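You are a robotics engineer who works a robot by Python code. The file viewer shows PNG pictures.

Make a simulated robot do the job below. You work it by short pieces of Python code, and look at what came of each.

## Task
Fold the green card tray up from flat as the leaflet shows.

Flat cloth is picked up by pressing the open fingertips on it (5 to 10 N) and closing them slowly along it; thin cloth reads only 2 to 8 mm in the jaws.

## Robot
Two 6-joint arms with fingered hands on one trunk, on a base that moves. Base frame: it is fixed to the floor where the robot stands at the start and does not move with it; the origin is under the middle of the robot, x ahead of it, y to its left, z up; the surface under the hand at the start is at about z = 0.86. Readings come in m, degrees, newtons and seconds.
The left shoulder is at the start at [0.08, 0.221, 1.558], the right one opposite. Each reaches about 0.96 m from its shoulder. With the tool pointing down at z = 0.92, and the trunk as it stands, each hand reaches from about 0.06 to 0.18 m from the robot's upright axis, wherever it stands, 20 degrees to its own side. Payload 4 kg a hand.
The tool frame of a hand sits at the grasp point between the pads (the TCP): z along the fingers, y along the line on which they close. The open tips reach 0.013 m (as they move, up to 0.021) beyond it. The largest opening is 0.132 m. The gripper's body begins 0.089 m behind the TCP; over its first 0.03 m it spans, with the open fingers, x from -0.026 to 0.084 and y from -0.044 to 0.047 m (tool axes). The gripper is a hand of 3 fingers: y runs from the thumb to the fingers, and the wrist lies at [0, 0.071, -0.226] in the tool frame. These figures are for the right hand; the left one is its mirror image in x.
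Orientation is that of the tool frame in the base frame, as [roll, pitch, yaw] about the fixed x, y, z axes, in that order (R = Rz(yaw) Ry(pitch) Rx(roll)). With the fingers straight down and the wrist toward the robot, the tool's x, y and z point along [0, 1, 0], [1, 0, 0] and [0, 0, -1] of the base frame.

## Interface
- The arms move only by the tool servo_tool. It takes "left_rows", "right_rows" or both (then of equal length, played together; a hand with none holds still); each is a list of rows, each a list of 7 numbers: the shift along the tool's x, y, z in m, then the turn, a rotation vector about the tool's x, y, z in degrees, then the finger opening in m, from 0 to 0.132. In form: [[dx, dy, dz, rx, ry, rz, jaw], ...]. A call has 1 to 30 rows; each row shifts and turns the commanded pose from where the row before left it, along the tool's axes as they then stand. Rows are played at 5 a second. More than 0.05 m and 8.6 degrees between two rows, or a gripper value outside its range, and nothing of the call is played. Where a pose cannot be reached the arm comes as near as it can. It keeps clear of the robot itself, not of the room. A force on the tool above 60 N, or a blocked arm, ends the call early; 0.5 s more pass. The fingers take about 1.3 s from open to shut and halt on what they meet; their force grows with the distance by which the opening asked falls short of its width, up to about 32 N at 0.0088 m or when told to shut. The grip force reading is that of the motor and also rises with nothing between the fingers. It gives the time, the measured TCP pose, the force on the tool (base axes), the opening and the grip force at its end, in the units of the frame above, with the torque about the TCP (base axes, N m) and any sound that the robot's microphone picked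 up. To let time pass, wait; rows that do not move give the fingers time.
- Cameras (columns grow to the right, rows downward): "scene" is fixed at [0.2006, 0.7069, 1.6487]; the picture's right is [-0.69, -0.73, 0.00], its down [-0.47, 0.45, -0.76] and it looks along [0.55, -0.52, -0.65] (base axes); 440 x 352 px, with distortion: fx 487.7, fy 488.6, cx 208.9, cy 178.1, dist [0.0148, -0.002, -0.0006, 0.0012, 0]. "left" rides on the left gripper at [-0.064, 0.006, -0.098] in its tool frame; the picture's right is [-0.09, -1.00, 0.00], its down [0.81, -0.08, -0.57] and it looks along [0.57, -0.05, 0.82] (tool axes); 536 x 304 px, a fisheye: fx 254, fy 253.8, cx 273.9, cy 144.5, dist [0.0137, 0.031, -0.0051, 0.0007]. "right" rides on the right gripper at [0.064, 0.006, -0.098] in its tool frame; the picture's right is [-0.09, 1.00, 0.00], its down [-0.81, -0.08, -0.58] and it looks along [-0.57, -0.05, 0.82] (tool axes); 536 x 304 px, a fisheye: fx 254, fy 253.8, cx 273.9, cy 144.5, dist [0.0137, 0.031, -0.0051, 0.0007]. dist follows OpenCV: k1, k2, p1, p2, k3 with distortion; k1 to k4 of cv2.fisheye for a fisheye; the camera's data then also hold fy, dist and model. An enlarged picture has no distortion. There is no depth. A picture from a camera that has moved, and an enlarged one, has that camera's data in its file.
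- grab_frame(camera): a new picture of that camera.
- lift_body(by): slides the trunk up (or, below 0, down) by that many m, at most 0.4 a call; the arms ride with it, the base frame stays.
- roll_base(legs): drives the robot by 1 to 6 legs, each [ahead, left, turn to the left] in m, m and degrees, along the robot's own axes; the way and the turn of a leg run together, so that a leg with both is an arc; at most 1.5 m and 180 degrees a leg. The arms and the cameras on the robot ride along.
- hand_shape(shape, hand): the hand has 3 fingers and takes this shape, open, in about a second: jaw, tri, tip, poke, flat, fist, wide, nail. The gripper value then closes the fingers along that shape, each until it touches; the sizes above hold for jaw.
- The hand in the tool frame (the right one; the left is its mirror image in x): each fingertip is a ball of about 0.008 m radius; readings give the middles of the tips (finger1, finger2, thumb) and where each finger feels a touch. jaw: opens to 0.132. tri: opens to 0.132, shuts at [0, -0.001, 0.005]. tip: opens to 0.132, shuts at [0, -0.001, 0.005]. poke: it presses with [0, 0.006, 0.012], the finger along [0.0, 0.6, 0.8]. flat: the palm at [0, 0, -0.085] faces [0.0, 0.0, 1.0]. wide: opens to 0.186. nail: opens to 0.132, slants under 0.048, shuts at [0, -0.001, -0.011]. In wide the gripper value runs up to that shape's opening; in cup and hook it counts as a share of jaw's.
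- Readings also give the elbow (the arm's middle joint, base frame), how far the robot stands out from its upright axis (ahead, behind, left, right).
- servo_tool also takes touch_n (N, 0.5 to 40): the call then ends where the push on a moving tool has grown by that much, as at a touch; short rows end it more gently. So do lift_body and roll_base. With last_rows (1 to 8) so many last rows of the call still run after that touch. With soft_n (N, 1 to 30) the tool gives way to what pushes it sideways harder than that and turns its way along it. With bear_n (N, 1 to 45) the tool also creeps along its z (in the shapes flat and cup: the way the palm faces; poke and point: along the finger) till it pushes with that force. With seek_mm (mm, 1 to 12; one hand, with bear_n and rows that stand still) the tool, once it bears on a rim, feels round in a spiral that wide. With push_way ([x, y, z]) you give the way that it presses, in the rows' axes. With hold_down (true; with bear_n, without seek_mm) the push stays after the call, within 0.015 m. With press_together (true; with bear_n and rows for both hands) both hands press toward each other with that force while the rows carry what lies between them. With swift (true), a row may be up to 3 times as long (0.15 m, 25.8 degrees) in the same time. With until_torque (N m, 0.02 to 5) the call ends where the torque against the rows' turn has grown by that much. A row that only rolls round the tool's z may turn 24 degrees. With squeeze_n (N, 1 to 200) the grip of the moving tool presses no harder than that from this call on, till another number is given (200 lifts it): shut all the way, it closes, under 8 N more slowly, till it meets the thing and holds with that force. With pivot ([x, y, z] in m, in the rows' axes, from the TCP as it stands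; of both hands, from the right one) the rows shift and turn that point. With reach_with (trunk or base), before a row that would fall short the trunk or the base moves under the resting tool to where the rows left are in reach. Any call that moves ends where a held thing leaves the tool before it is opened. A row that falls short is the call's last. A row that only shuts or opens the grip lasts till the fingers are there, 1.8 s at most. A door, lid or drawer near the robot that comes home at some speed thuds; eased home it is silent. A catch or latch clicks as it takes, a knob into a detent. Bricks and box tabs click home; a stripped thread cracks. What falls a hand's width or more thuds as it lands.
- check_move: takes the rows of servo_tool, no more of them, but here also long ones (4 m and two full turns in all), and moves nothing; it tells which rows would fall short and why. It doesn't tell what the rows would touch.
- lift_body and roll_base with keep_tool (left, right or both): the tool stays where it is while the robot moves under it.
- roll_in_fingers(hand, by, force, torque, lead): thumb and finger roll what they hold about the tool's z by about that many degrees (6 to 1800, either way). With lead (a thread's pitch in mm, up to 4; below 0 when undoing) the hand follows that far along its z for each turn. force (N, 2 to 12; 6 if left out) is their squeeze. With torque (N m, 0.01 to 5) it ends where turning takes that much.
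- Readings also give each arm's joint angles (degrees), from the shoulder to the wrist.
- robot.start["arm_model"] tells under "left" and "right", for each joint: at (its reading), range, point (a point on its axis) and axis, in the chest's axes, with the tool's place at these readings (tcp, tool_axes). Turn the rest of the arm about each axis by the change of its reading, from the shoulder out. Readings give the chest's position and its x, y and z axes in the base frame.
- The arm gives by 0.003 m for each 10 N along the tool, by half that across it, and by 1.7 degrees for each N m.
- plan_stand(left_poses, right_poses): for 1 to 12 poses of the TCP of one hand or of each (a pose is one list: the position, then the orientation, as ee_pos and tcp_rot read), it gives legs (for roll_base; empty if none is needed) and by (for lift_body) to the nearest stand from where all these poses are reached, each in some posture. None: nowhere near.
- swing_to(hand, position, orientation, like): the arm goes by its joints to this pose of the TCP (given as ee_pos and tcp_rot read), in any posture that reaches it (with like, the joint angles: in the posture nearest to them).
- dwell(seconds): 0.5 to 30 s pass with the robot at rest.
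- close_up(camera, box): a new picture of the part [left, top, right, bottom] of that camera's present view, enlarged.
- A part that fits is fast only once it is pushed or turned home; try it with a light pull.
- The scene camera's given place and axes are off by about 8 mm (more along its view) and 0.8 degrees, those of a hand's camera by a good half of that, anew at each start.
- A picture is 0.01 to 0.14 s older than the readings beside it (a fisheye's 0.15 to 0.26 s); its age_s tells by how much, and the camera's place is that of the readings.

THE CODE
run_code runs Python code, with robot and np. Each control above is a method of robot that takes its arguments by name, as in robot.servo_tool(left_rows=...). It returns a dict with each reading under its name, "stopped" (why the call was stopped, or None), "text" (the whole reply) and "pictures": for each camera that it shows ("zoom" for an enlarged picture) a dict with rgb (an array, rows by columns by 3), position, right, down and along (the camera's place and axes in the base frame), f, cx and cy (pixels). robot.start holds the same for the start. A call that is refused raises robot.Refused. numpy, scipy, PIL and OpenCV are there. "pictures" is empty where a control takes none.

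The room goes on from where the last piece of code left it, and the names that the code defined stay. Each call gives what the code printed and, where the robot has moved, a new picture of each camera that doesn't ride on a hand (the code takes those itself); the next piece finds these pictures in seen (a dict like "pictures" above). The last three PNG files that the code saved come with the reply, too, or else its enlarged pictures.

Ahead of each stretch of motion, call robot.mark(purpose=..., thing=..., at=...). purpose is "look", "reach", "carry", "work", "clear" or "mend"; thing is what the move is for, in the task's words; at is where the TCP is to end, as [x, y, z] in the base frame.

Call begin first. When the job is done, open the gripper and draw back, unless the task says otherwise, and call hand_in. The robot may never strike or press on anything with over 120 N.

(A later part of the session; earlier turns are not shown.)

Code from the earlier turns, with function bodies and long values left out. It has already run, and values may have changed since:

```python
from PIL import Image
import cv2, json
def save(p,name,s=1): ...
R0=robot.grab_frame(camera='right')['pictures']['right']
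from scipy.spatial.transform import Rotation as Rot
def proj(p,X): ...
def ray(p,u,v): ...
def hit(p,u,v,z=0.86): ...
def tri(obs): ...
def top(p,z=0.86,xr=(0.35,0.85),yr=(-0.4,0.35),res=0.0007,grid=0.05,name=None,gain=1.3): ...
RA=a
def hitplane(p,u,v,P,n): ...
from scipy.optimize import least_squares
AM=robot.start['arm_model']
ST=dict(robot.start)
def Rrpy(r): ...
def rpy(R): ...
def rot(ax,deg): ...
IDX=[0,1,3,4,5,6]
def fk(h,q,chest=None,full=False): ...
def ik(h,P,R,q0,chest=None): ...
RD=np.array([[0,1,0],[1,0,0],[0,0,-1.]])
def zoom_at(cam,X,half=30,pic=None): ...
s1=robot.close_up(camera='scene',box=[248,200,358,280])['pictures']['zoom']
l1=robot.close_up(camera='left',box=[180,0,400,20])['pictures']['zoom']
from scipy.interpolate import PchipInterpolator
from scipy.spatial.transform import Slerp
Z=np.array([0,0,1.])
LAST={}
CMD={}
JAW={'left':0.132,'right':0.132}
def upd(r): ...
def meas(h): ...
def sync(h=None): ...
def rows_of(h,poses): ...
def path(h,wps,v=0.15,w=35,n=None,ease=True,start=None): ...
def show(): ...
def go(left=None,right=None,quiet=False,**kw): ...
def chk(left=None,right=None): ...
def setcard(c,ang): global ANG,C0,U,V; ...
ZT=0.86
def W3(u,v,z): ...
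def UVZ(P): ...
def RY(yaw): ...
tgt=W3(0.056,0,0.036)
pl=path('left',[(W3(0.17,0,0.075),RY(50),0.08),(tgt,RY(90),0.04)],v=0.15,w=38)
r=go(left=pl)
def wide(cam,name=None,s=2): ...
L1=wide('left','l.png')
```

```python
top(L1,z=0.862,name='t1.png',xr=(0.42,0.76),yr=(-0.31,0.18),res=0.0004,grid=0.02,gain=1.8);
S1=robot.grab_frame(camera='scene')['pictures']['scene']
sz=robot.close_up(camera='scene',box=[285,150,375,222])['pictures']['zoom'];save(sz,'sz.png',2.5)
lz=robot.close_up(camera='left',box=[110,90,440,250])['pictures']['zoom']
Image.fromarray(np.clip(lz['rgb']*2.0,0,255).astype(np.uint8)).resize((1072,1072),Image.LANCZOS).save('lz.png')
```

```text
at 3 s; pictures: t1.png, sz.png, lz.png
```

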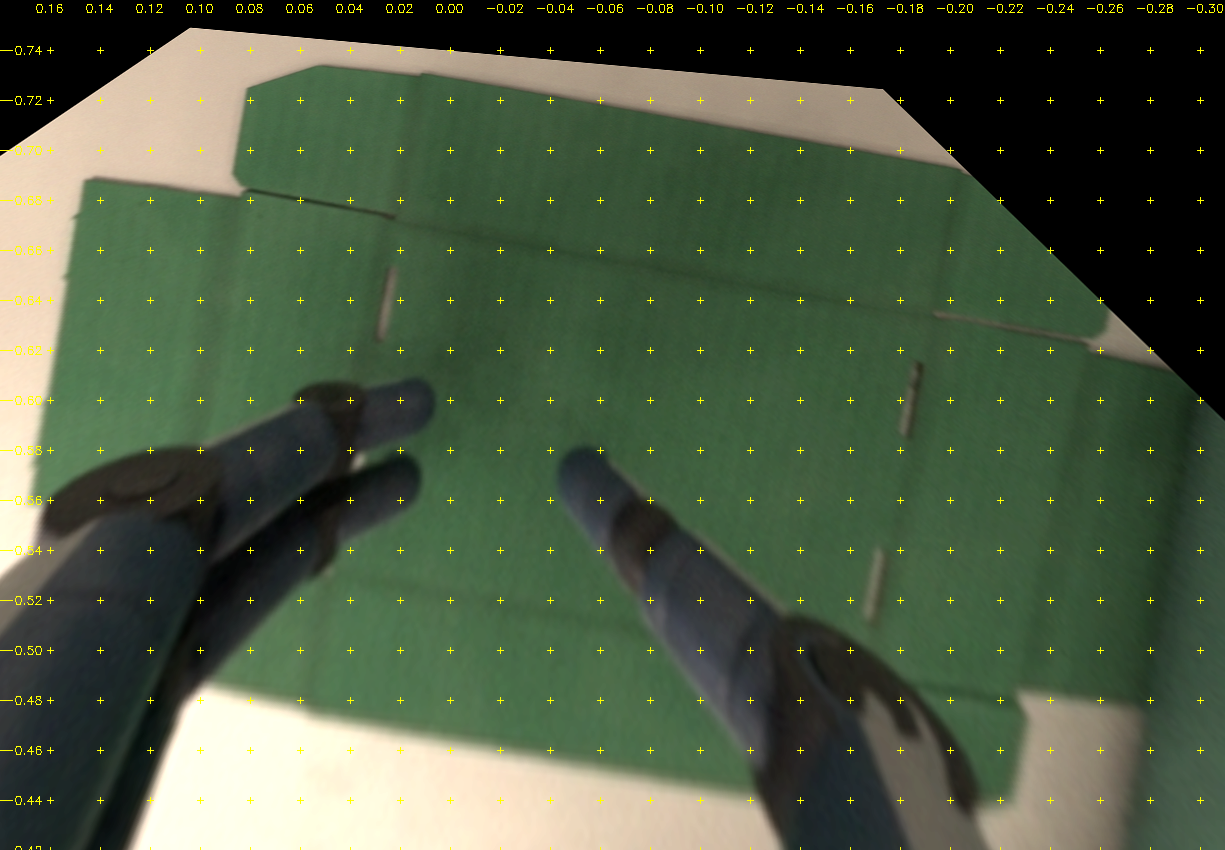

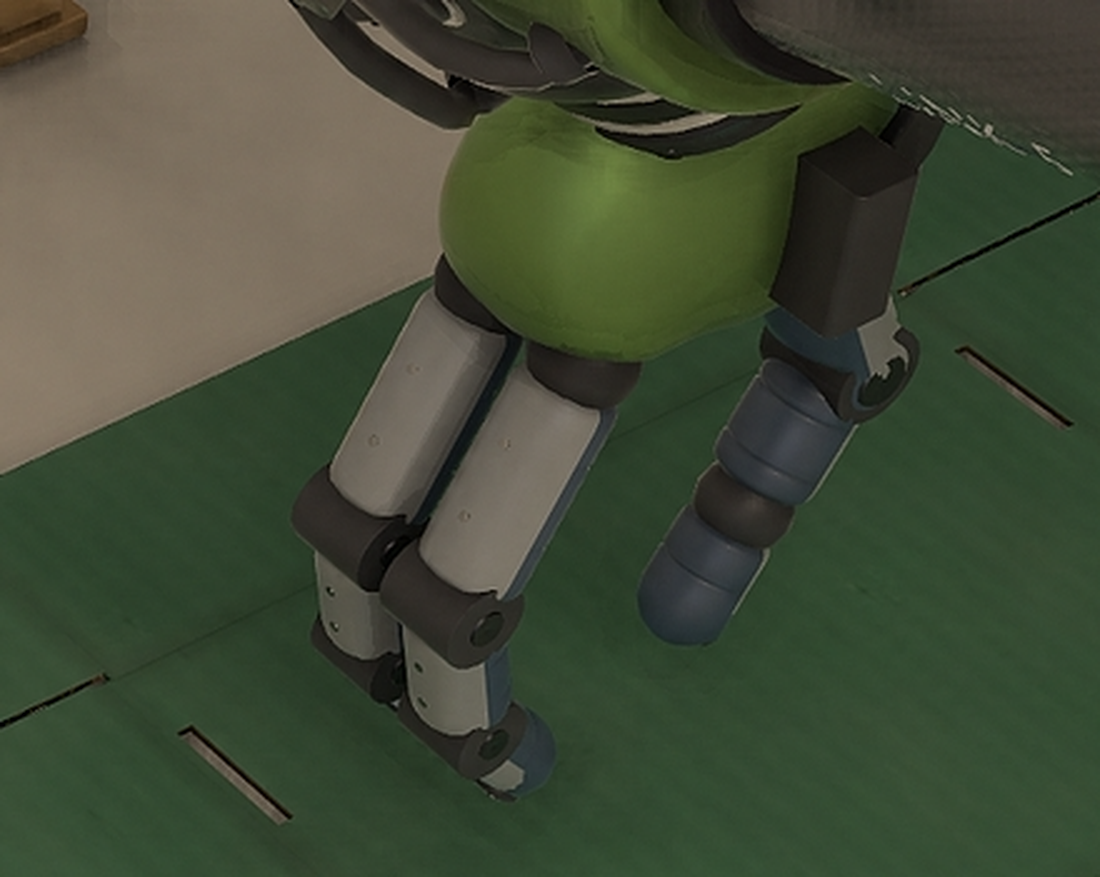

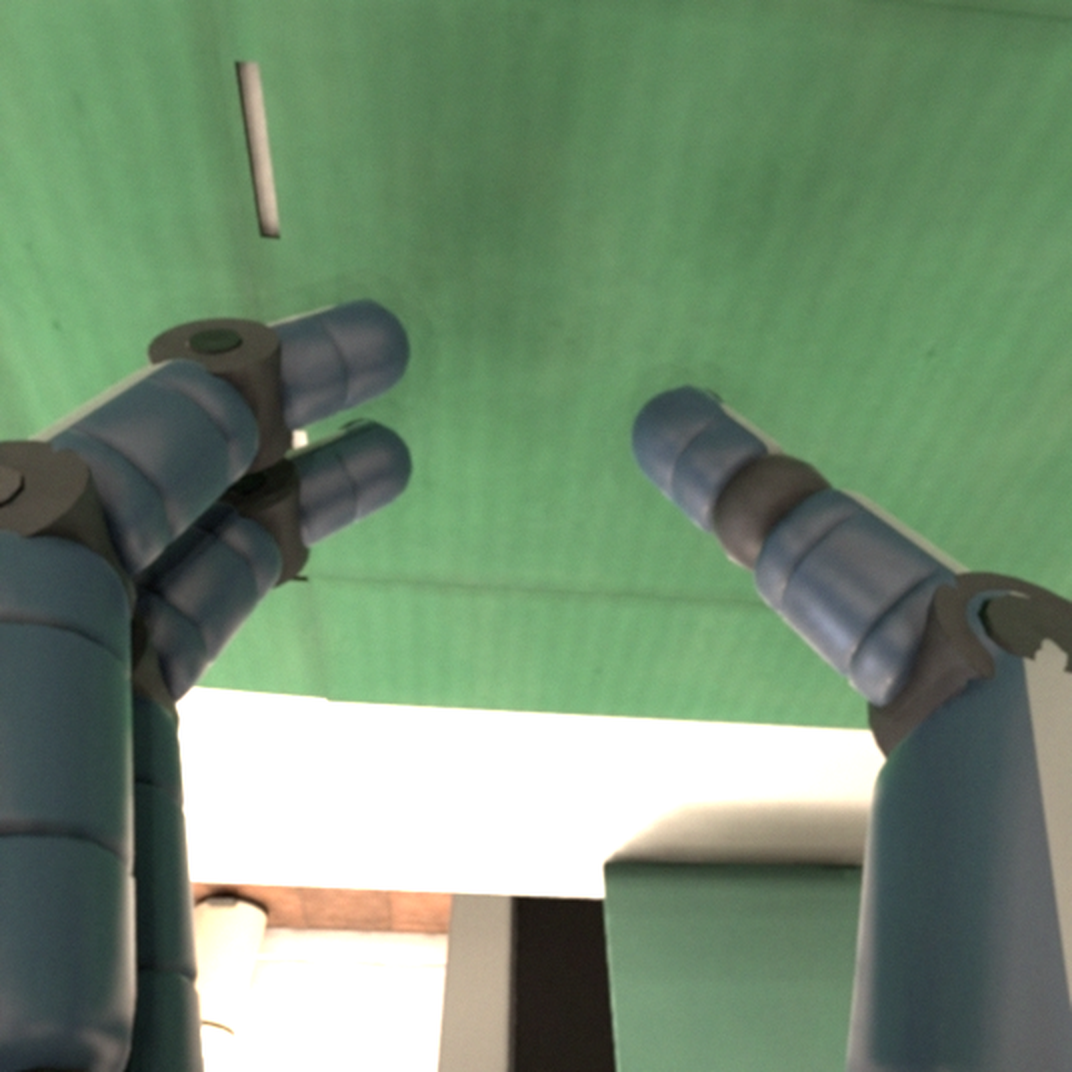

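```python
REF=robot.close_up(camera='right',box=[130,70,400,250])['pictures']['zoom']
P,R=CMD['left']
robot.mark(purpose='reach',thing='green card tray',at=list(P-0.018*Z))
ps=[(P-Z*d,R,0.04) for d in (0.004,0.008,0.011,0.013,0.015,0.017,0.019,0.021,0.023,0.025)]
r=go(left=ps,touch_n=3);print(r['text'])
```

```text
left [ 0.598  -0.0208  0.8766] [179.9   0.  169.5] F [0.1, -0.5, 0.5] M [-0.01, -0.02, -0.04] w 0.0391 g 0.0 q [-18.0, 38.1, 0.0, 26.3, 44.3, -65.9, 78.0] err [0. 0. 0.]
right [ 0.6004 -0.2215  0.943 ] [-179.8    0.    90. ] F [0.0, 0.7, 0.3] M [0.01, -0.03, 0.0] w 0.1317 g 0.2 q [0.0, 38.8, 0.0, 37.3, 0.0, -116.0, 0.0] err [ 0.4 -0.5  1. ]
t 5.6 stopped stopped in row 9 (left hand): the force on the tool changed by as much as was asked; the commanded pose now lies on the row's line, as far along as the tool got {"left joints allow a turn about the tool's z of": [0.0, -70.0], 'stopped in row 9 (left hand)': "the force on the tool changed by as much as was asked; the commanded pose now lies on the row's line, as far along as the tool got"} chest [0.0062, -0.0009, 1.5567]
time_s: 5.6
left_ee_pos: [0.598, -0.0208, 0.8766]
left_tcp_rot: [179.9, 0.0, 169.5]
left_contact_force: [0.1, -0.5, 0.5]
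left_moment: [-0.01, -0.02, -0.04]
left_width: 0.0391
left_finger_force: 0.0
left_shape: jaw
left_fingertips: [[-0.0126, 0.0282, 0.0049], [0.0122, 0.0266, 0.0052], [-0.0001, -0.029, 0.0043]]
left_joint angles: [-18.0, 38.1, 0.0, 26.3, 44.3, -65.9, 78.0]
left_elbow: [0.3285, 0.1408, 1.2888]
right_ee_pos: [0.6004, -0.2215, 0.943]
right_tcp_rot: [-179.8, 0.0, 90.0]
right_contact_force: [0.0, 0.7, 0.3]
right_moment: [0.01, -0.03, 0.0]
right_width: 0.1317
right_finger_force: 0.2
right_shape: jaw
right_fingertips: [[0.0122, 0.0744, 0.0043], [-0.0121, 0.0738, 0.0053], [-0.0003, -0.0749, 0.0042]]
right_joint angles: [0.0, 38.8, 0.0, 37.3, 0.0, -116.0, 0.0]
right_elbow: [0.3455, -0.2216, 1.2888]
left joints allow a turn about the tool's z of: [0.0, -70.0]
trunk travel left (down, up): [-0.811, 0.029]
robot x, y, heading: [-0.001, 0.0042, 0.1]
stands out: [0.727, 0.29, 0.31, 0.293]
chest position: [0.0062, -0.0009, 1.5567]
chest axes: [[1.0, 0.0, -0.0038], [0.0, 1.0, 0.0006], [0.0038, -0.0006, 1.0]]
stopped in row 9 (left hand): the force on the tool changed by as much as was asked; the commanded pose now lies on the row's line, as far along as the tool got
at 6 s; pictures: scene, 037_zoom.png
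```

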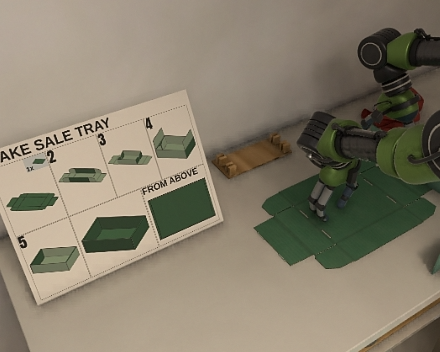

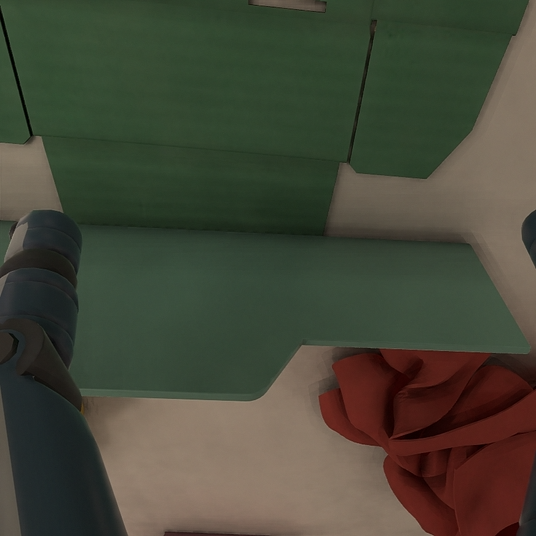

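```python
L2=wide('left')
REF=robot.close_up(camera='right',box=[130,70,400,250])['pictures']['zoom']
sync('left');P,R=CMD['left']
robot.mark(purpose='carry',thing='green card tray',at=list(P+0.005*U))
ps=[(P+U*d,R,0.04) for d in (0,0,0,0.0005,0.0015,0.0025,0.0035,0.0045,0.005)]
r=go(left=ps,bear_n=5,hold_down=True);print(r['text'])
NOW=robot.close_up(camera='right',box=[130,70,400,250])['pictures']['zoom']
A=np.asarray(REF['rgb']).astype(float);B=np.asarray(NOW['rgb']).astype(float)
im=np.dstack([A.mean(2),B.mean(2),B.mean(2)])*2
Image.fromarray(np.clip(im,0,255).astype(np.uint8)).resize((1072,1072),Image.LANCZOS).save('diff.png')
```

```text
left [ 0.5976 -0.018   0.876 ] [-1.800e+02  1.000e-01  1.695e+02] F [-1.2, -2.3, 5.5] M [0.08, -0.04, 0.02] w 0.0393 g 0.0 q [-17.6, 38.7, 0.0, 24.9, 44.6, -65.6, 77.0] err [0. 0. 0.]
right [ 0.5994 -0.2216  0.9435] [-179.9    0.    90. ] F [0.7, -0.3, 0.4] M [0.02, -0.01, 0.02] w 0.1317 g 0.1 q [0.0, 38.9, 0.0, 37.1, 0.0, -115.9, 0.0] err [-0.6 -0.6  1.5]
t 8.0 stopped None {'left_still pressing with': 5, 'left_touch': [[-0.0103, 0.0259, 0.0143], [0.0122, 0.0266, 0.0141], [0.0009, -0.0322, 0.0139]], "left joints allow a turn about the tool's z of": [0.0, -70.0]} chest [0.0036, -0.0004, 1.5581]
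time_s: 8.0
left_ee_pos: [0.5976, -0.018, 0.876]
left_tcp_rot: [-180.0, 0.1, 169.5]
left_contact_force: [-1.2, -2.3, 5.5]
left_still pressing with: 5
left_moment: [0.08, -0.04, 0.02]
left_width: 0.0393
left_finger_force: 0.0
left_shape: jaw
left_fingertips: [[-0.0121, 0.0271, 0.0049], [0.0128, 0.0266, 0.0048], [0.0, -0.0302, 0.0042]]
left_touch: [[-0.0103, 0.0259, 0.0143], [0.0122, 0.0266, 0.0141], [0.0009, -0.0322, 0.0139]]
left_joint angles: [-17.6, 38.7, 0.0, 24.9, 44.6, -65.6, 77.0]
left_elbow: [0.3324, 0.1413, 1.2906]
right_ee_pos: [0.5994, -0.2216, 0.9435]
right_tcp_rot: [-179.9, 0.0, 90.0]
right_contact_force: [0.7, -0.3, 0.4]
right_moment: [0.02, -0.01, 0.02]
right_width: 0.1317
right_finger_force: 0.1
right_shape: jaw
right_fingertips: [[0.0122, 0.0744, 0.0043], [-0.0121, 0.0738, 0.0053], [-0.0003, -0.0749, 0.0042]]
right_joint angles: [0.0, 38.9, 0.0, 37.1, 0.0, -115.9, 0.0]
right_elbow: [0.3455, -0.2216, 1.2888]
left joints allow a turn about the tool's z of: [0.0, -70.0]
trunk travel left (down, up): [-0.811, 0.029]
robot x, y, heading: [-0.001, 0.0042, 0.1]
stands out: [0.726, 0.29, 0.31, 0.294]
chest position: [0.0036, -0.0004, 1.5581]
chest axes: [[1.0, 0.0, -0.0028], [0.0, 1.0, 0.0007], [0.0028, -0.0007, 1.0]]
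at 8 s; pictures: scene, diff.png
```

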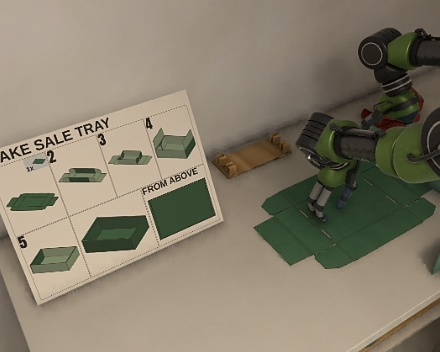

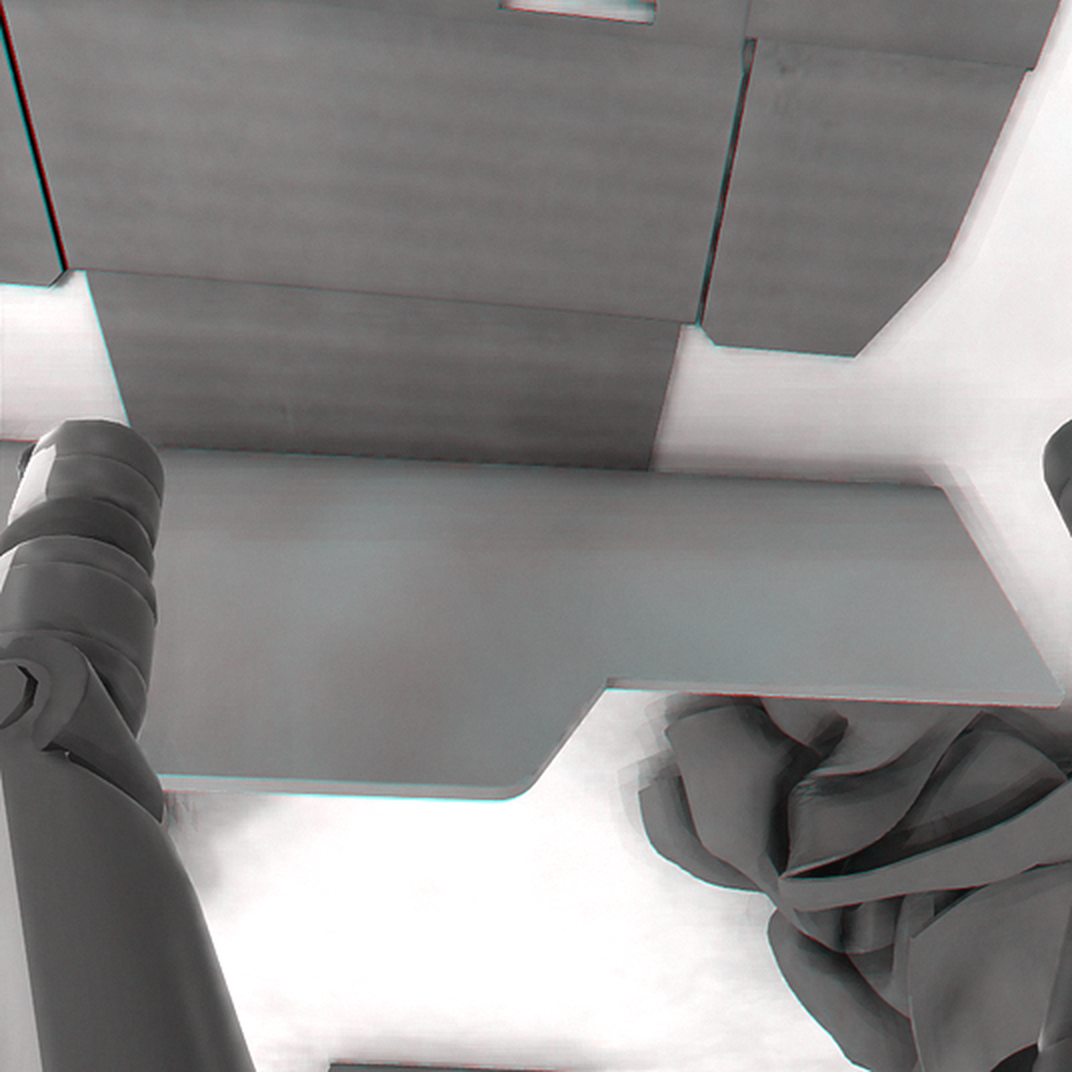

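```python
P,R=CMD['left']
robot.mark(purpose='carry',thing='green card tray',at=list(P+0.007*U))
ps=[(P+U*d,R,0.04) for d in (0.001,0.002,0.003,0.004,0.005,0.006,0.007)]
r=go(left=ps,bear_n=5,hold_down=True)
NOW=robot.close_up(camera='right',box=[130,70,400,250])['pictures']['zoom']
def diff(a,b,name='diff.png',g=2):
    A=np.asarray(a['rgb']).astype(float);B=np.asarray(b['rgb']).astype(float)
    im=np.dstack([A.mean(2),B.mean(2),B.mean(2)])*g
    I=Image.fromarray(np.clip(im,0,255).astype(np.uint8));I.resize((I.width*2,I.height*2),Image.LANCZOS).save(name)
diff(REF,NOW)
L3=wide('left');diff(L2,L3,'diff2.png')
```

```text
left [ 0.5996 -0.009   0.877 ] [1.799e+02 1.000e-01 1.694e+02] F [-0.7, -0.4, 5.0] M [0.07, -0.06, 0.03] w 0.0386 g 0.0 q [-16.9, 38.1, 0.0, 26.1, 44.1, -66.5, 77.0] err [0. 0. 0.]
right [ 0.5994 -0.2214  0.9435] [-179.9    0.    90. ] F [-0.2, 0.1, 0.7] M [0.0, -0.02, 0.03] w 0.1317 g 0.0 q [0.0, 38.8, 0.0, 37.2, 0.0, -116.0, 0.0] err [-0.6 -0.4  1.5]
t 10.0 stopped None {'left_still pressing with': 5, 'left_touch': [[-0.0114, 0.0269, 0.0153], [0.0119, 0.0267, 0.0149], [0.001, -0.0303, 0.0157]], "left joints allow a turn about the tool's z of": [0.0, -70.0]} chest [0.0036, -0.0, 1.5581]
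at 10 s; pictures: scene, diff.png, diff2.png
```

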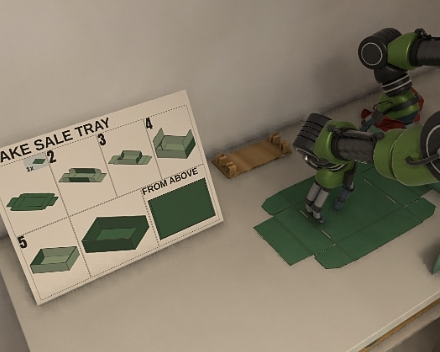

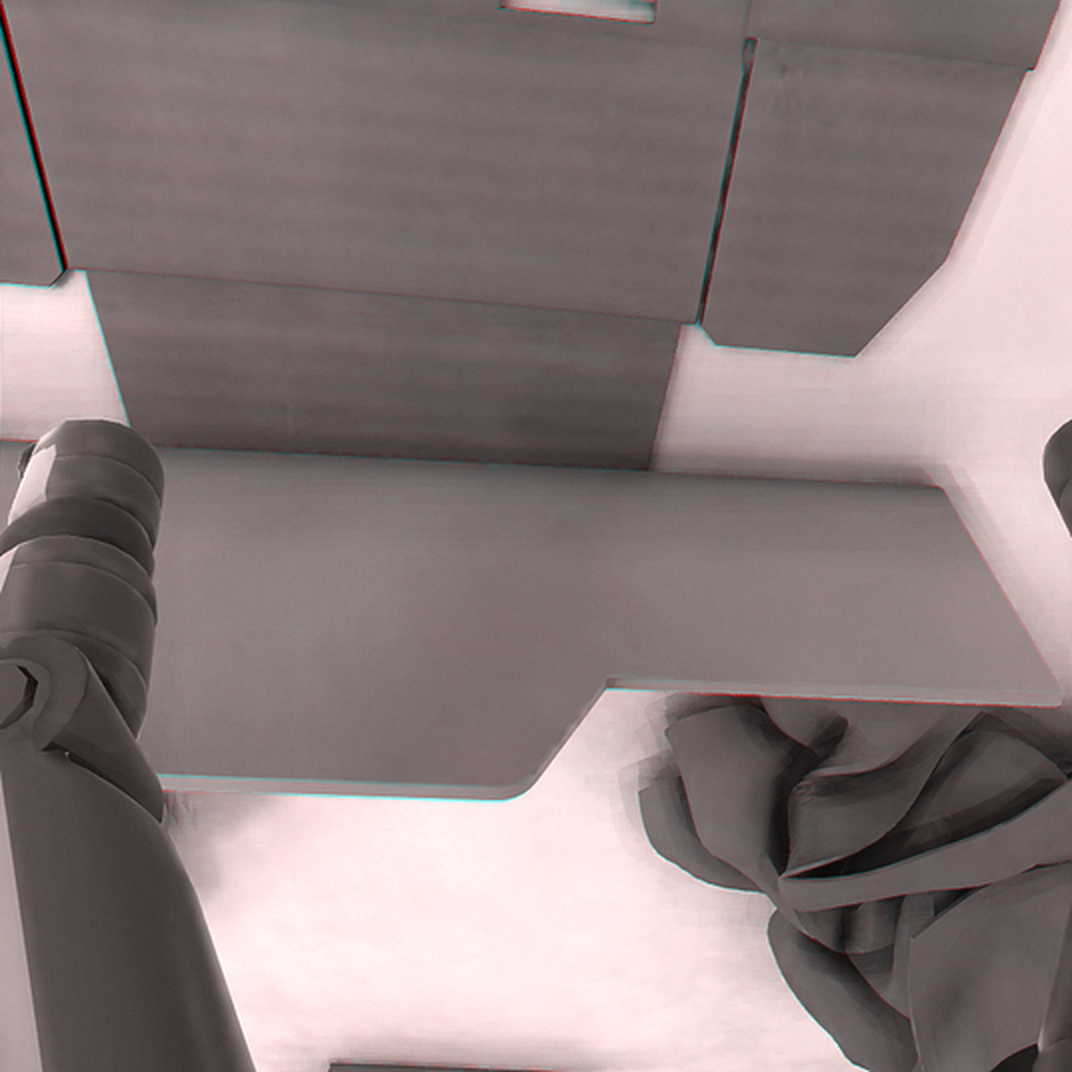

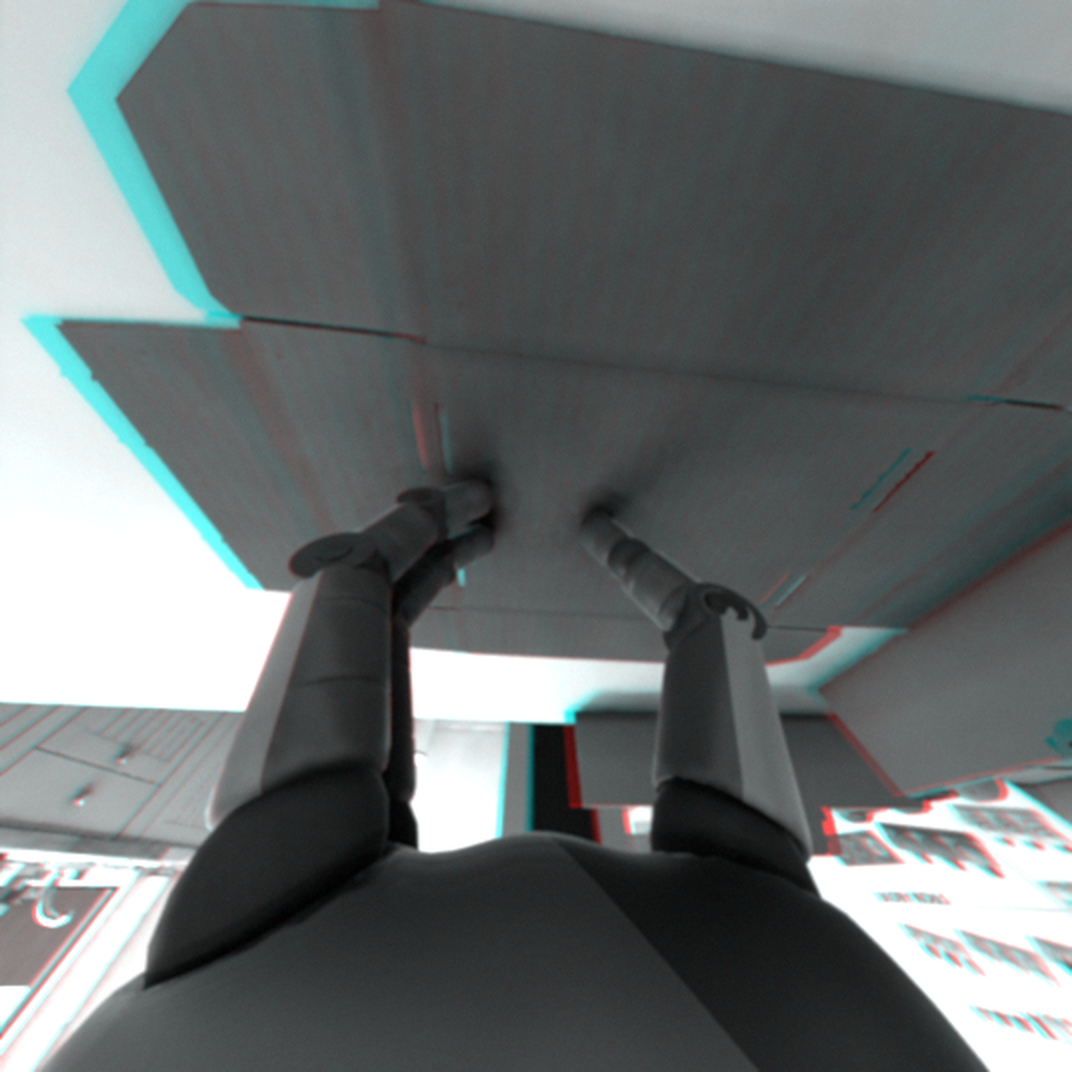

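```python
sync('left');P,R=CMD['left'];R=RY(90)
T=W3(0.022,0,0.0175)
robot.mark(purpose='mend',thing='green card tray',at=list(T))
ps=[(P+Z*0.004,R,0.04)]+path('left',[(T+Z*0.005,R,0.12)],start=(P+Z*0.006,R,0.04),n=5)+[(T+Z*0.002,R,0.12),(T,R,0.12)]
r=go(left=ps)
P,R=CMD['left']
robot.mark(purpose='carry',thing='green card tray',at=list(P+0.008*U))
ps=[(P+U*d,R,0.12) for d in (0,0,0,0,0.001,0.002,0.003,0.004,0.005,0.006,0.007,0.008)]
r=go(left=ps,bear_n=5,hold_down=True)
NOW=robot.close_up(camera='right',box=[130,70,400,250])['pictures']['zoom']
diff(REF,NOW);print(ST['left_fingertips'])
L4=wide('left','l.png')
```

```text
left [ 0.5893 -0.0532  0.8757] [179.8   0.  169.8] F [-0.1, -0.4, -0.7] M [0.03, 0.02, -0.01] w 0.1205 g 0.1 q [-21.5, 40.7, 0.0, 21.1, 45.7, -61.6, 78.7] err [-1.  -0.1 -1.8]
right [ 0.6    -0.2216  0.9432] [-179.9    0.    90. ] F [-1.4, -0.2, -1.0] M [-0.01, 0.02, -0.03] w 0.1317 g 0.0 q [0.0, 38.7, 0.0, 37.4, 0.0, -116.1, 0.0] err [ 0.  -0.6  1.2]
t 12.1 stopped None {"left joints allow a turn about the tool's z of": [0.0, -60.0]} chest [0.0057, -0.0005, 1.5576]
left [ 0.5909 -0.0472  0.8741] [ 1.796e+02 -1.000e-01  1.700e+02] F [-1.1, -2.7, 8.1] M [0.26, 0.02, 0.06] w 0.1201 g 0.0 q [-20.8, 43.1, 0.0, 15.9, 46.4, -60.0, 76.3] err [0. 0. 0.]
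right [ 0.5987 -0.2213  0.9428] [-179.9    0.    90. ] F [-0.6, 0.2, 0.1] M [0.02, -0.03, 0.02] w 0.1317 g 0.1 q [0.0, 38.9, 0.0, 37.1, 0.0, -115.9, 0.0] err [-1.3 -0.3  0.8]
t 15.2 stopped None {'left_still pressing with': 5, 'left_touch': [None, [0.0111, 0.0731, 0.0136], [-0.0007, -0.0684, 0.0117]], "left joints allow a turn about the tool's z of": [0.0, -60.0]} chest [0.0029, -0.0013, 1.5583]
[[-0.0122, 0.0682, 0.005], [0.0117, 0.0677, 0.005], [0.0006, -0.0693, 0.004]]
at 15 s; pictures: scene, diff.png, l.png
```

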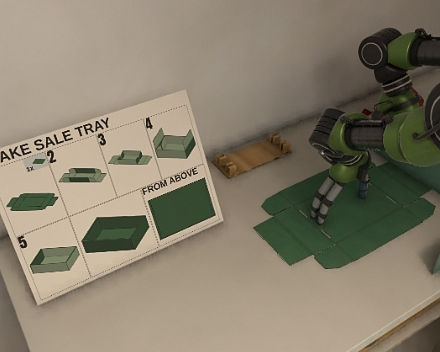

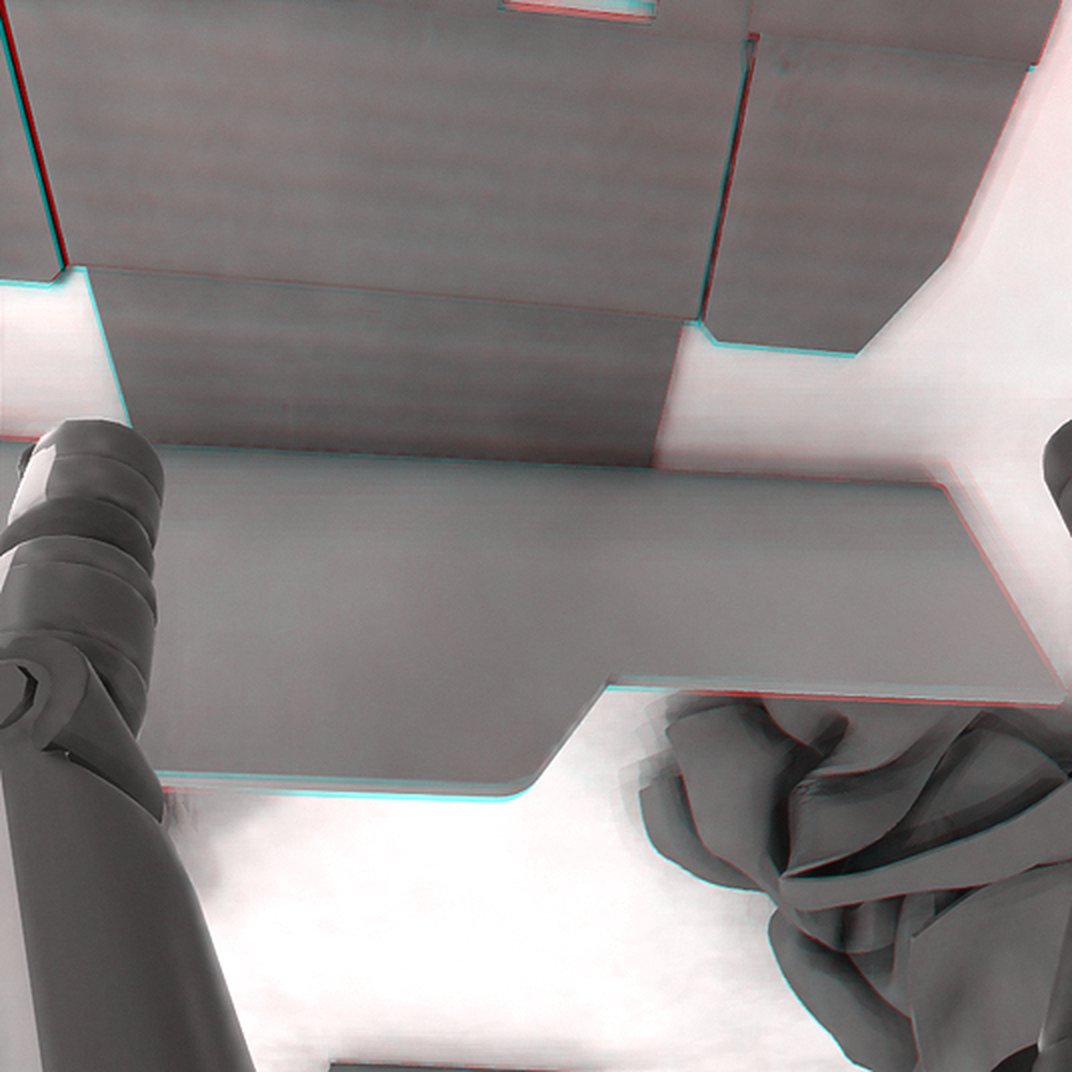

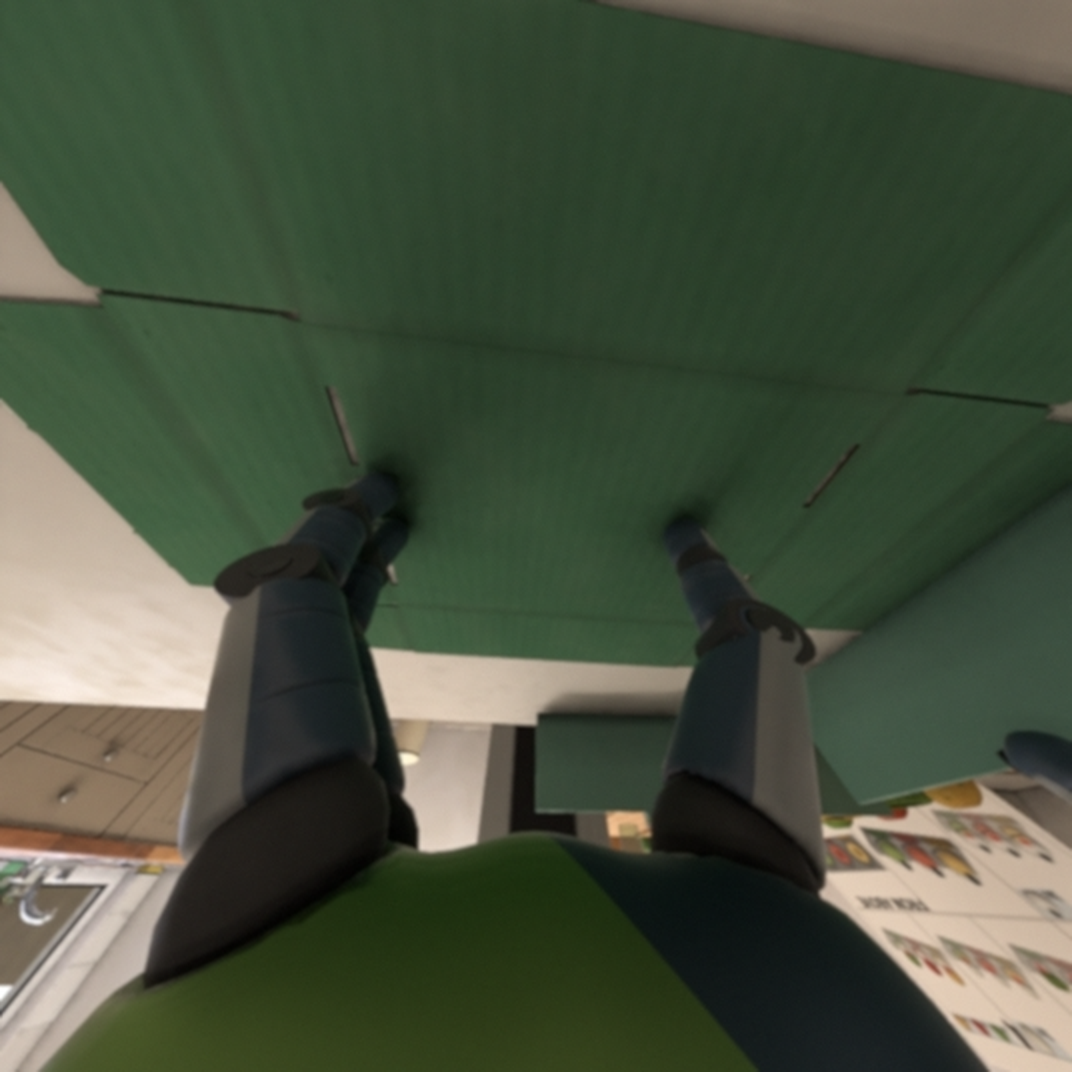

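```python
def shift(a,b,box):
    x0,y0,x1,y1=[int(t/2) for t in box]
    A=np.asarray(a['rgb']).astype(np.float32).mean(2);B=np.asarray(b['rgb']).astype(np.float32).mean(2)
    w=np.eye(2,3,dtype=np.float32)
    cc,w=cv2.findTransformECC(A[y0:y1,x0:x1].copy(),B[y0:y1,x0:x1].copy(),w,cv2.MOTION_TRANSLATION,(3,200,1e-6),None,3)
    return w[:,2].round(2)
for nm,b in dict(cloth=(700,740,1000,1000),ear=(670,280,920,400),tab=(440,660,620,830),foot=(880,460,1000,540),finger=(40,400,180,520)).items(): print(nm,shift(REF,NOW,b))
print(REF['f'],REF['position'],NOW['position'])
RN=wide('right')
sz=robot.close_up(camera='scene',box=[340,60,440,200])['pictures']['zoom'];save(sz,'sz.png',2.5)
```

```text
cloth [ 0.62 -0.88]
ear [ 1.89 -2.51]
tab [ 1.94 -2.9 ]
foot [ 1.37 -1.79]
finger [ 0.31 -0.04]
431.8 [ 0.6069 -0.1573  1.0406] [ 0.6055 -0.1582  1.0412]
at 15 s; pictures: sz.png
```

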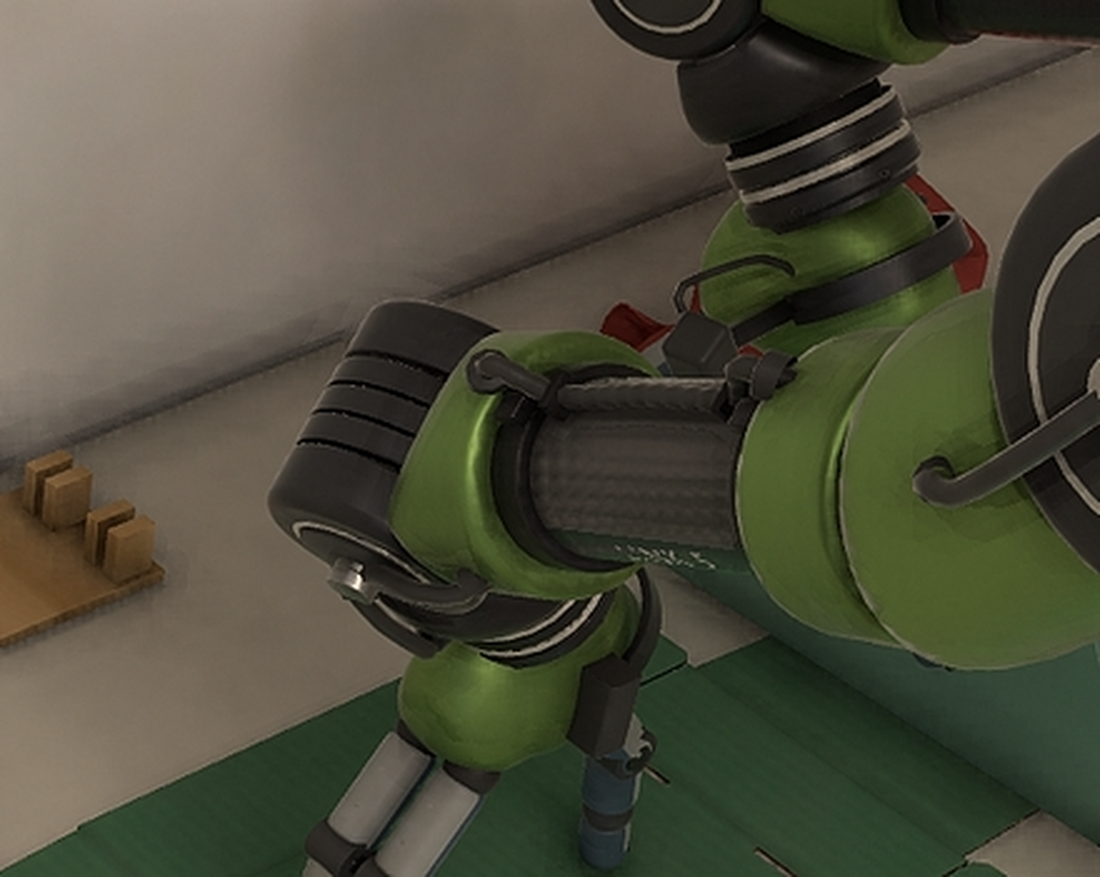

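```python
P1=hit(R0,150/2,272/2,0.8615);P2=hit(R0,750/2,300/2,0.8615)
dv=(P2-P1)/np.linalg.norm(P2-P1);dn=np.cross(Z,dv);DANG=np.degrees(np.arctan2(dv[1],dv[0]))
DC=(P1+P2)/2-0.002*dn;print(DC,DANG)
RG=rot(Z,DANG+90)@RD
sync('right')
wps=[(np.array([0.585,-0.226,0.992]),rot([0,1,0],-7)@rot(Z,22)@RD,0.09),(np.array([DC[0]+0.008,DC[1]+0.008,0.995]),rot(Z,DANG+72)@RD,0.05),(np.array([DC[0],DC[1],0.98]),RG,0.04)]
pr=path('right',wps,v=0.1,w=36)
print(len(pr));c_=chk(right=pr)
q=np.array(ST['right_joint angles'])
for p,r_,j in pr:
    q,e=ik('right',p,r_,q);th=p+r_@np.array([0,-(j/2+0.009),0.004])
    print(q.round(0),round(e,1),'thumb off',round((th-DC)@dn,3),round(th[2],3))
```

```text
[ 0.53957438 -0.27707313  0.8615    ] -8.516447998782722
14
right hand would fall short: row 1, 2, 3, 4, 5, 6, 7, 8, 9, 10 (row 1: joint 5 at its end (1 is at the shoulder); short by 0.008 m and 2.0 degrees; another posture of the arm reaches the last pose; with reach_with the robot looks for a place from which the rows are in reach)
right fingertips at the last pose, as now bent (base frame): [[0.538, -0.202, 0.976], [0.562, -0.205, 0.976], [0.528, -0.351, 0.977]]
[  -0.   40.    0.   35.   -2. -115.   -2.] 4.6 thumb off 0.05 0.946
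[  -1.   41.    0.   34.   -5. -115.   -7.] 18.4 thumb off 0.044 0.959
[  -2.   41.    0.   37.   -9. -115.  -14.] 33.5 thumb off 0.037 0.974
[  -2.   26.    0.   64.  -14. -115.  -23.] 37.8 thumb off 0.031 0.982
[  -2.   24.    0.   68.  -18. -115.  -31.] 35.2 thumb off 0.024 0.984
[  -2.   23.    0.   70.  -23. -115.  -39.] 31.9 thumb off 0.015 0.986
[  -2.   22.    0.   72.  -27. -115.  -47.] 26.4 thumb off 0.004 0.987
[  -2.   21.    0.   74.  -31. -115.  -55.] 19.0 thumb off -0.006 0.989
[  -2.   20.    0.   76.  -34. -115.  -62.] 9.8 thumb off -0.015 0.99
[  -2.   20.    0.   77.  -37. -115.  -69.] 0.0 thumb off -0.021 0.991
[  -2.   18.    0.   79.  -39. -112.  -75.] 0.0 thumb off -0.025 0.99
[  -2.   16.    0.   81.  -40. -107.  -80.] 0.0 thumb off -0.028 0.985
[  -2.   15.    0.   82.  -40. -104.  -84.] 0.0 thumb off -0.029 0.979
[  -2.   14.    0.   82.  -40. -102.  -86.] 0.0 thumb off -0.029 0.976
at 15 s; pictures: scene
```

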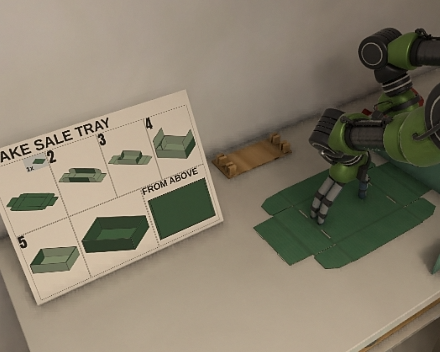

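```python
Yx=[0,1,0]
wps=[(np.array([0.595,-0.222,0.99]),rot(Yx,-19)@rot(Z,20)@RD,0.09),(np.array([DC[0]+0.014,DC[1]+0.016,0.995]),rot(Yx,-8)@rot(Z,DANG+68)@RD,0.05),(np.array([DC[0],DC[1],0.98]),RG,0.04)]
pr=path('right',wps,v=0.1,w=36)
print(len(pr));c_=chk(right=pr)
q=np.array(ST['right_joint angles'])
for p,r_,j in pr:
    q,e=ik('right',p,r_,q);th=p+r_@np.array([0,-(j/2+0.009),0.004])
    print(q.round(0),round(e,1),'thumb off',round((th-DC)@dn,3),round(th[2],3))
if 'every row is in reach' in c_['text']:
    robot.mark(purpose='reach',thing='divider standing on the card',at=[DC[0],DC[1],0.942])
    r=go(right=pr);print(ST['right_fingertips'])
    R2=wide('right','r.png')
    rz=robot.close_up(camera='right',box=[190,90,360,220])['pictures']['zoom'];save(rz,'rz.png',2)
```

```text
15
right hand would fall short: row 1, 2, 3, 4, 5, 6, 7, 8, 9, 10, 11 (row 1: joint 5 at its end (1 is at the shoulder); short by 0.006 m and 2.0 degrees; another posture of the arm reaches the last pose; with reach_with the robot looks for a place from which the rows are in reach)
right fingertips at the last pose, as now bent (base frame): [[0.538, -0.202, 0.976], [0.562, -0.205, 0.976], [0.528, -0.351, 0.977]]
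[  -0.   39.    0.   37.   -1. -115.   -2.] 4.1 thumb off 0.051 0.943
[  -1.   35.    0.   45.   -4. -115.   -5.] 15.4 thumb off 0.047 0.951
[  -2.   27.    0.   62.   -8. -115.  -10.] 20.5 thumb off 0.043 0.961
[  -2.   22.    0.   72.  -11. -115.  -15.] 15.1 thumb off 0.039 0.968
[  -3.   19.    0.   78.  -14. -115.  -20.] 5.9 thumb off 0.037 0.971
[  -3.   19.    0.   78.  -18. -115.  -28.] 6.6 thumb off 0.03 0.975
[  -3.   19.    0.   79.  -22. -115.  -36.] 6.0 thumb off 0.02 0.979
[  -3.   18.    0.   80.  -26. -115.  -43.] 3.5 thumb off 0.01 0.982
[  -3.   17.    0.   81.  -30. -115.  -51.] 0.0 thumb off -0.0 0.985
[  -3.   16.    0.   83.  -33. -113.  -59.] 0.0 thumb off -0.009 0.987
[  -3.   15.    0.   84.  -36. -111.  -66.] 0.0 thumb off -0.015 0.989
[  -2.   15.    0.   84.  -38. -108.  -73.] 0.0 thumb off -0.02 0.987
[  -2.   15.    0.   83.  -39. -106.  -79.] 0.0 thumb off -0.025 0.983
[  -2.   14.    0.   83.  -40. -103.  -84.] 0.0 thumb off -0.028 0.978
[  -2.   14.    0.   82.  -40. -102.  -86.] 0.0 thumb off -0.029 0.976
at 15 s; pictures: scene
```

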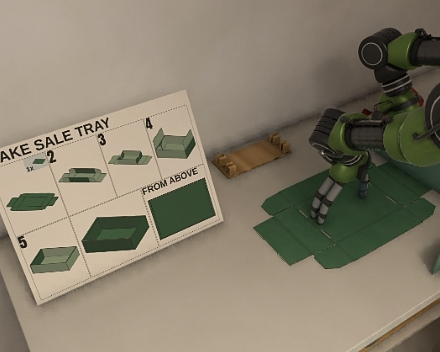

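```python
wps=[(np.array([0.602,-0.221,0.955]),rot(Yx,-14)@rot(Z,5)@RD,0.11),(np.array([0.595,-0.224,0.992]),rot(Yx,-25)@rot(Z,28)@RD,0.08),(np.array([DC[0]+0.014,DC[1]+0.016,0.997]),rot(Yx,-12)@rot(Z,DANG+68)@RD,0.05),(np.array([DC[0],DC[1],0.98]),RG,0.04)]
pr=path('right',wps,v=0.1,w=36)
print(len(pr));c_=chk(right=pr)
q=np.array(ST['right_joint angles']);ok=True
for p,r_,j in pr:
    q,e=ik('right',p,r_,q);th=p+r_@np.array([0,-(j/2+0.009),0.004])
    print(q.round(0),round(e,1),'thumb off',round((th-DC)@dn,3),round(th[2],3))
    if (th-DC)@dn<0.025 and th[2]<0.973: ok=False
print(ok)
```

```text
16
right hand would fall short: row 2, 3, 4, 5, 6, 7, 8, 9, 10, 11, 12 (row 2: joint 5 at its end (1 is at the shoulder); short by 0.004 m and 5.0 degrees; another posture of the arm reaches the last pose; with reach_with the robot looks for a place from which the rows are in reach)
right fingertips at the last pose, as now bent (base frame): [[0.538, -0.202, 0.976], [0.562, -0.205, 0.976], [0.528, -0.351, 0.977]]
[  -0.   37.    0.   40.   -1. -115.   -1.] 0.7 thumb off 0.052 0.937
[  -0.   32.    0.   51.   -2. -115.   -2.] 2.7 thumb off 0.051 0.936
[  -1.   26.    0.   63.   -3. -114.   -5.] 0.0 thumb off 0.05 0.936
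[  -2.   23.    0.   69.   -8. -114.  -10.] 0.0 thumb off 0.044 0.945
[  -3.   20.    0.   75.  -12. -114.  -16.] 0.0 thumb off 0.039 0.956
[  -3.   17.    0.   81.  -16. -113.  -21.] 0.0 thumb off 0.035 0.967
[  -4.   16.    0.   83.  -19. -111.  -27.] 0.0 thumb off 0.03 0.972
[  -4.   15.    0.   84.  -23. -111.  -35.] 0.0 thumb off 0.022 0.977
[  -3.   15.    0.   85.  -27. -112.  -43.] 0.0 thumb off 0.011 0.981
[  -3.   14.    0.   86.  -30. -111.  -51.] 0.0 thumb off -0.0 0.985
[  -3.   13.    0.   87.  -34. -110.  -58.] 0.0 thumb off -0.01 0.988
[  -2.   13.    0.   87.  -36. -109.  -66.] 0.0 thumb off -0.016 0.99
[  -2.   13.    0.   86.  -38. -107.  -73.] 0.0 thumb off -0.021 0.988
[  -2.   14.    0.   85.  -39. -105.  -79.] 0.0 thumb off -0.026 0.983
[  -2.   14.    0.   83.  -40. -103.  -84.] 0.0 thumb off -0.028 0.979
[  -2.   14.    0.   82.  -40. -102.  -86.] 0.0 thumb off -0.029 0.976
True
at 15 s; pictures: scene
```

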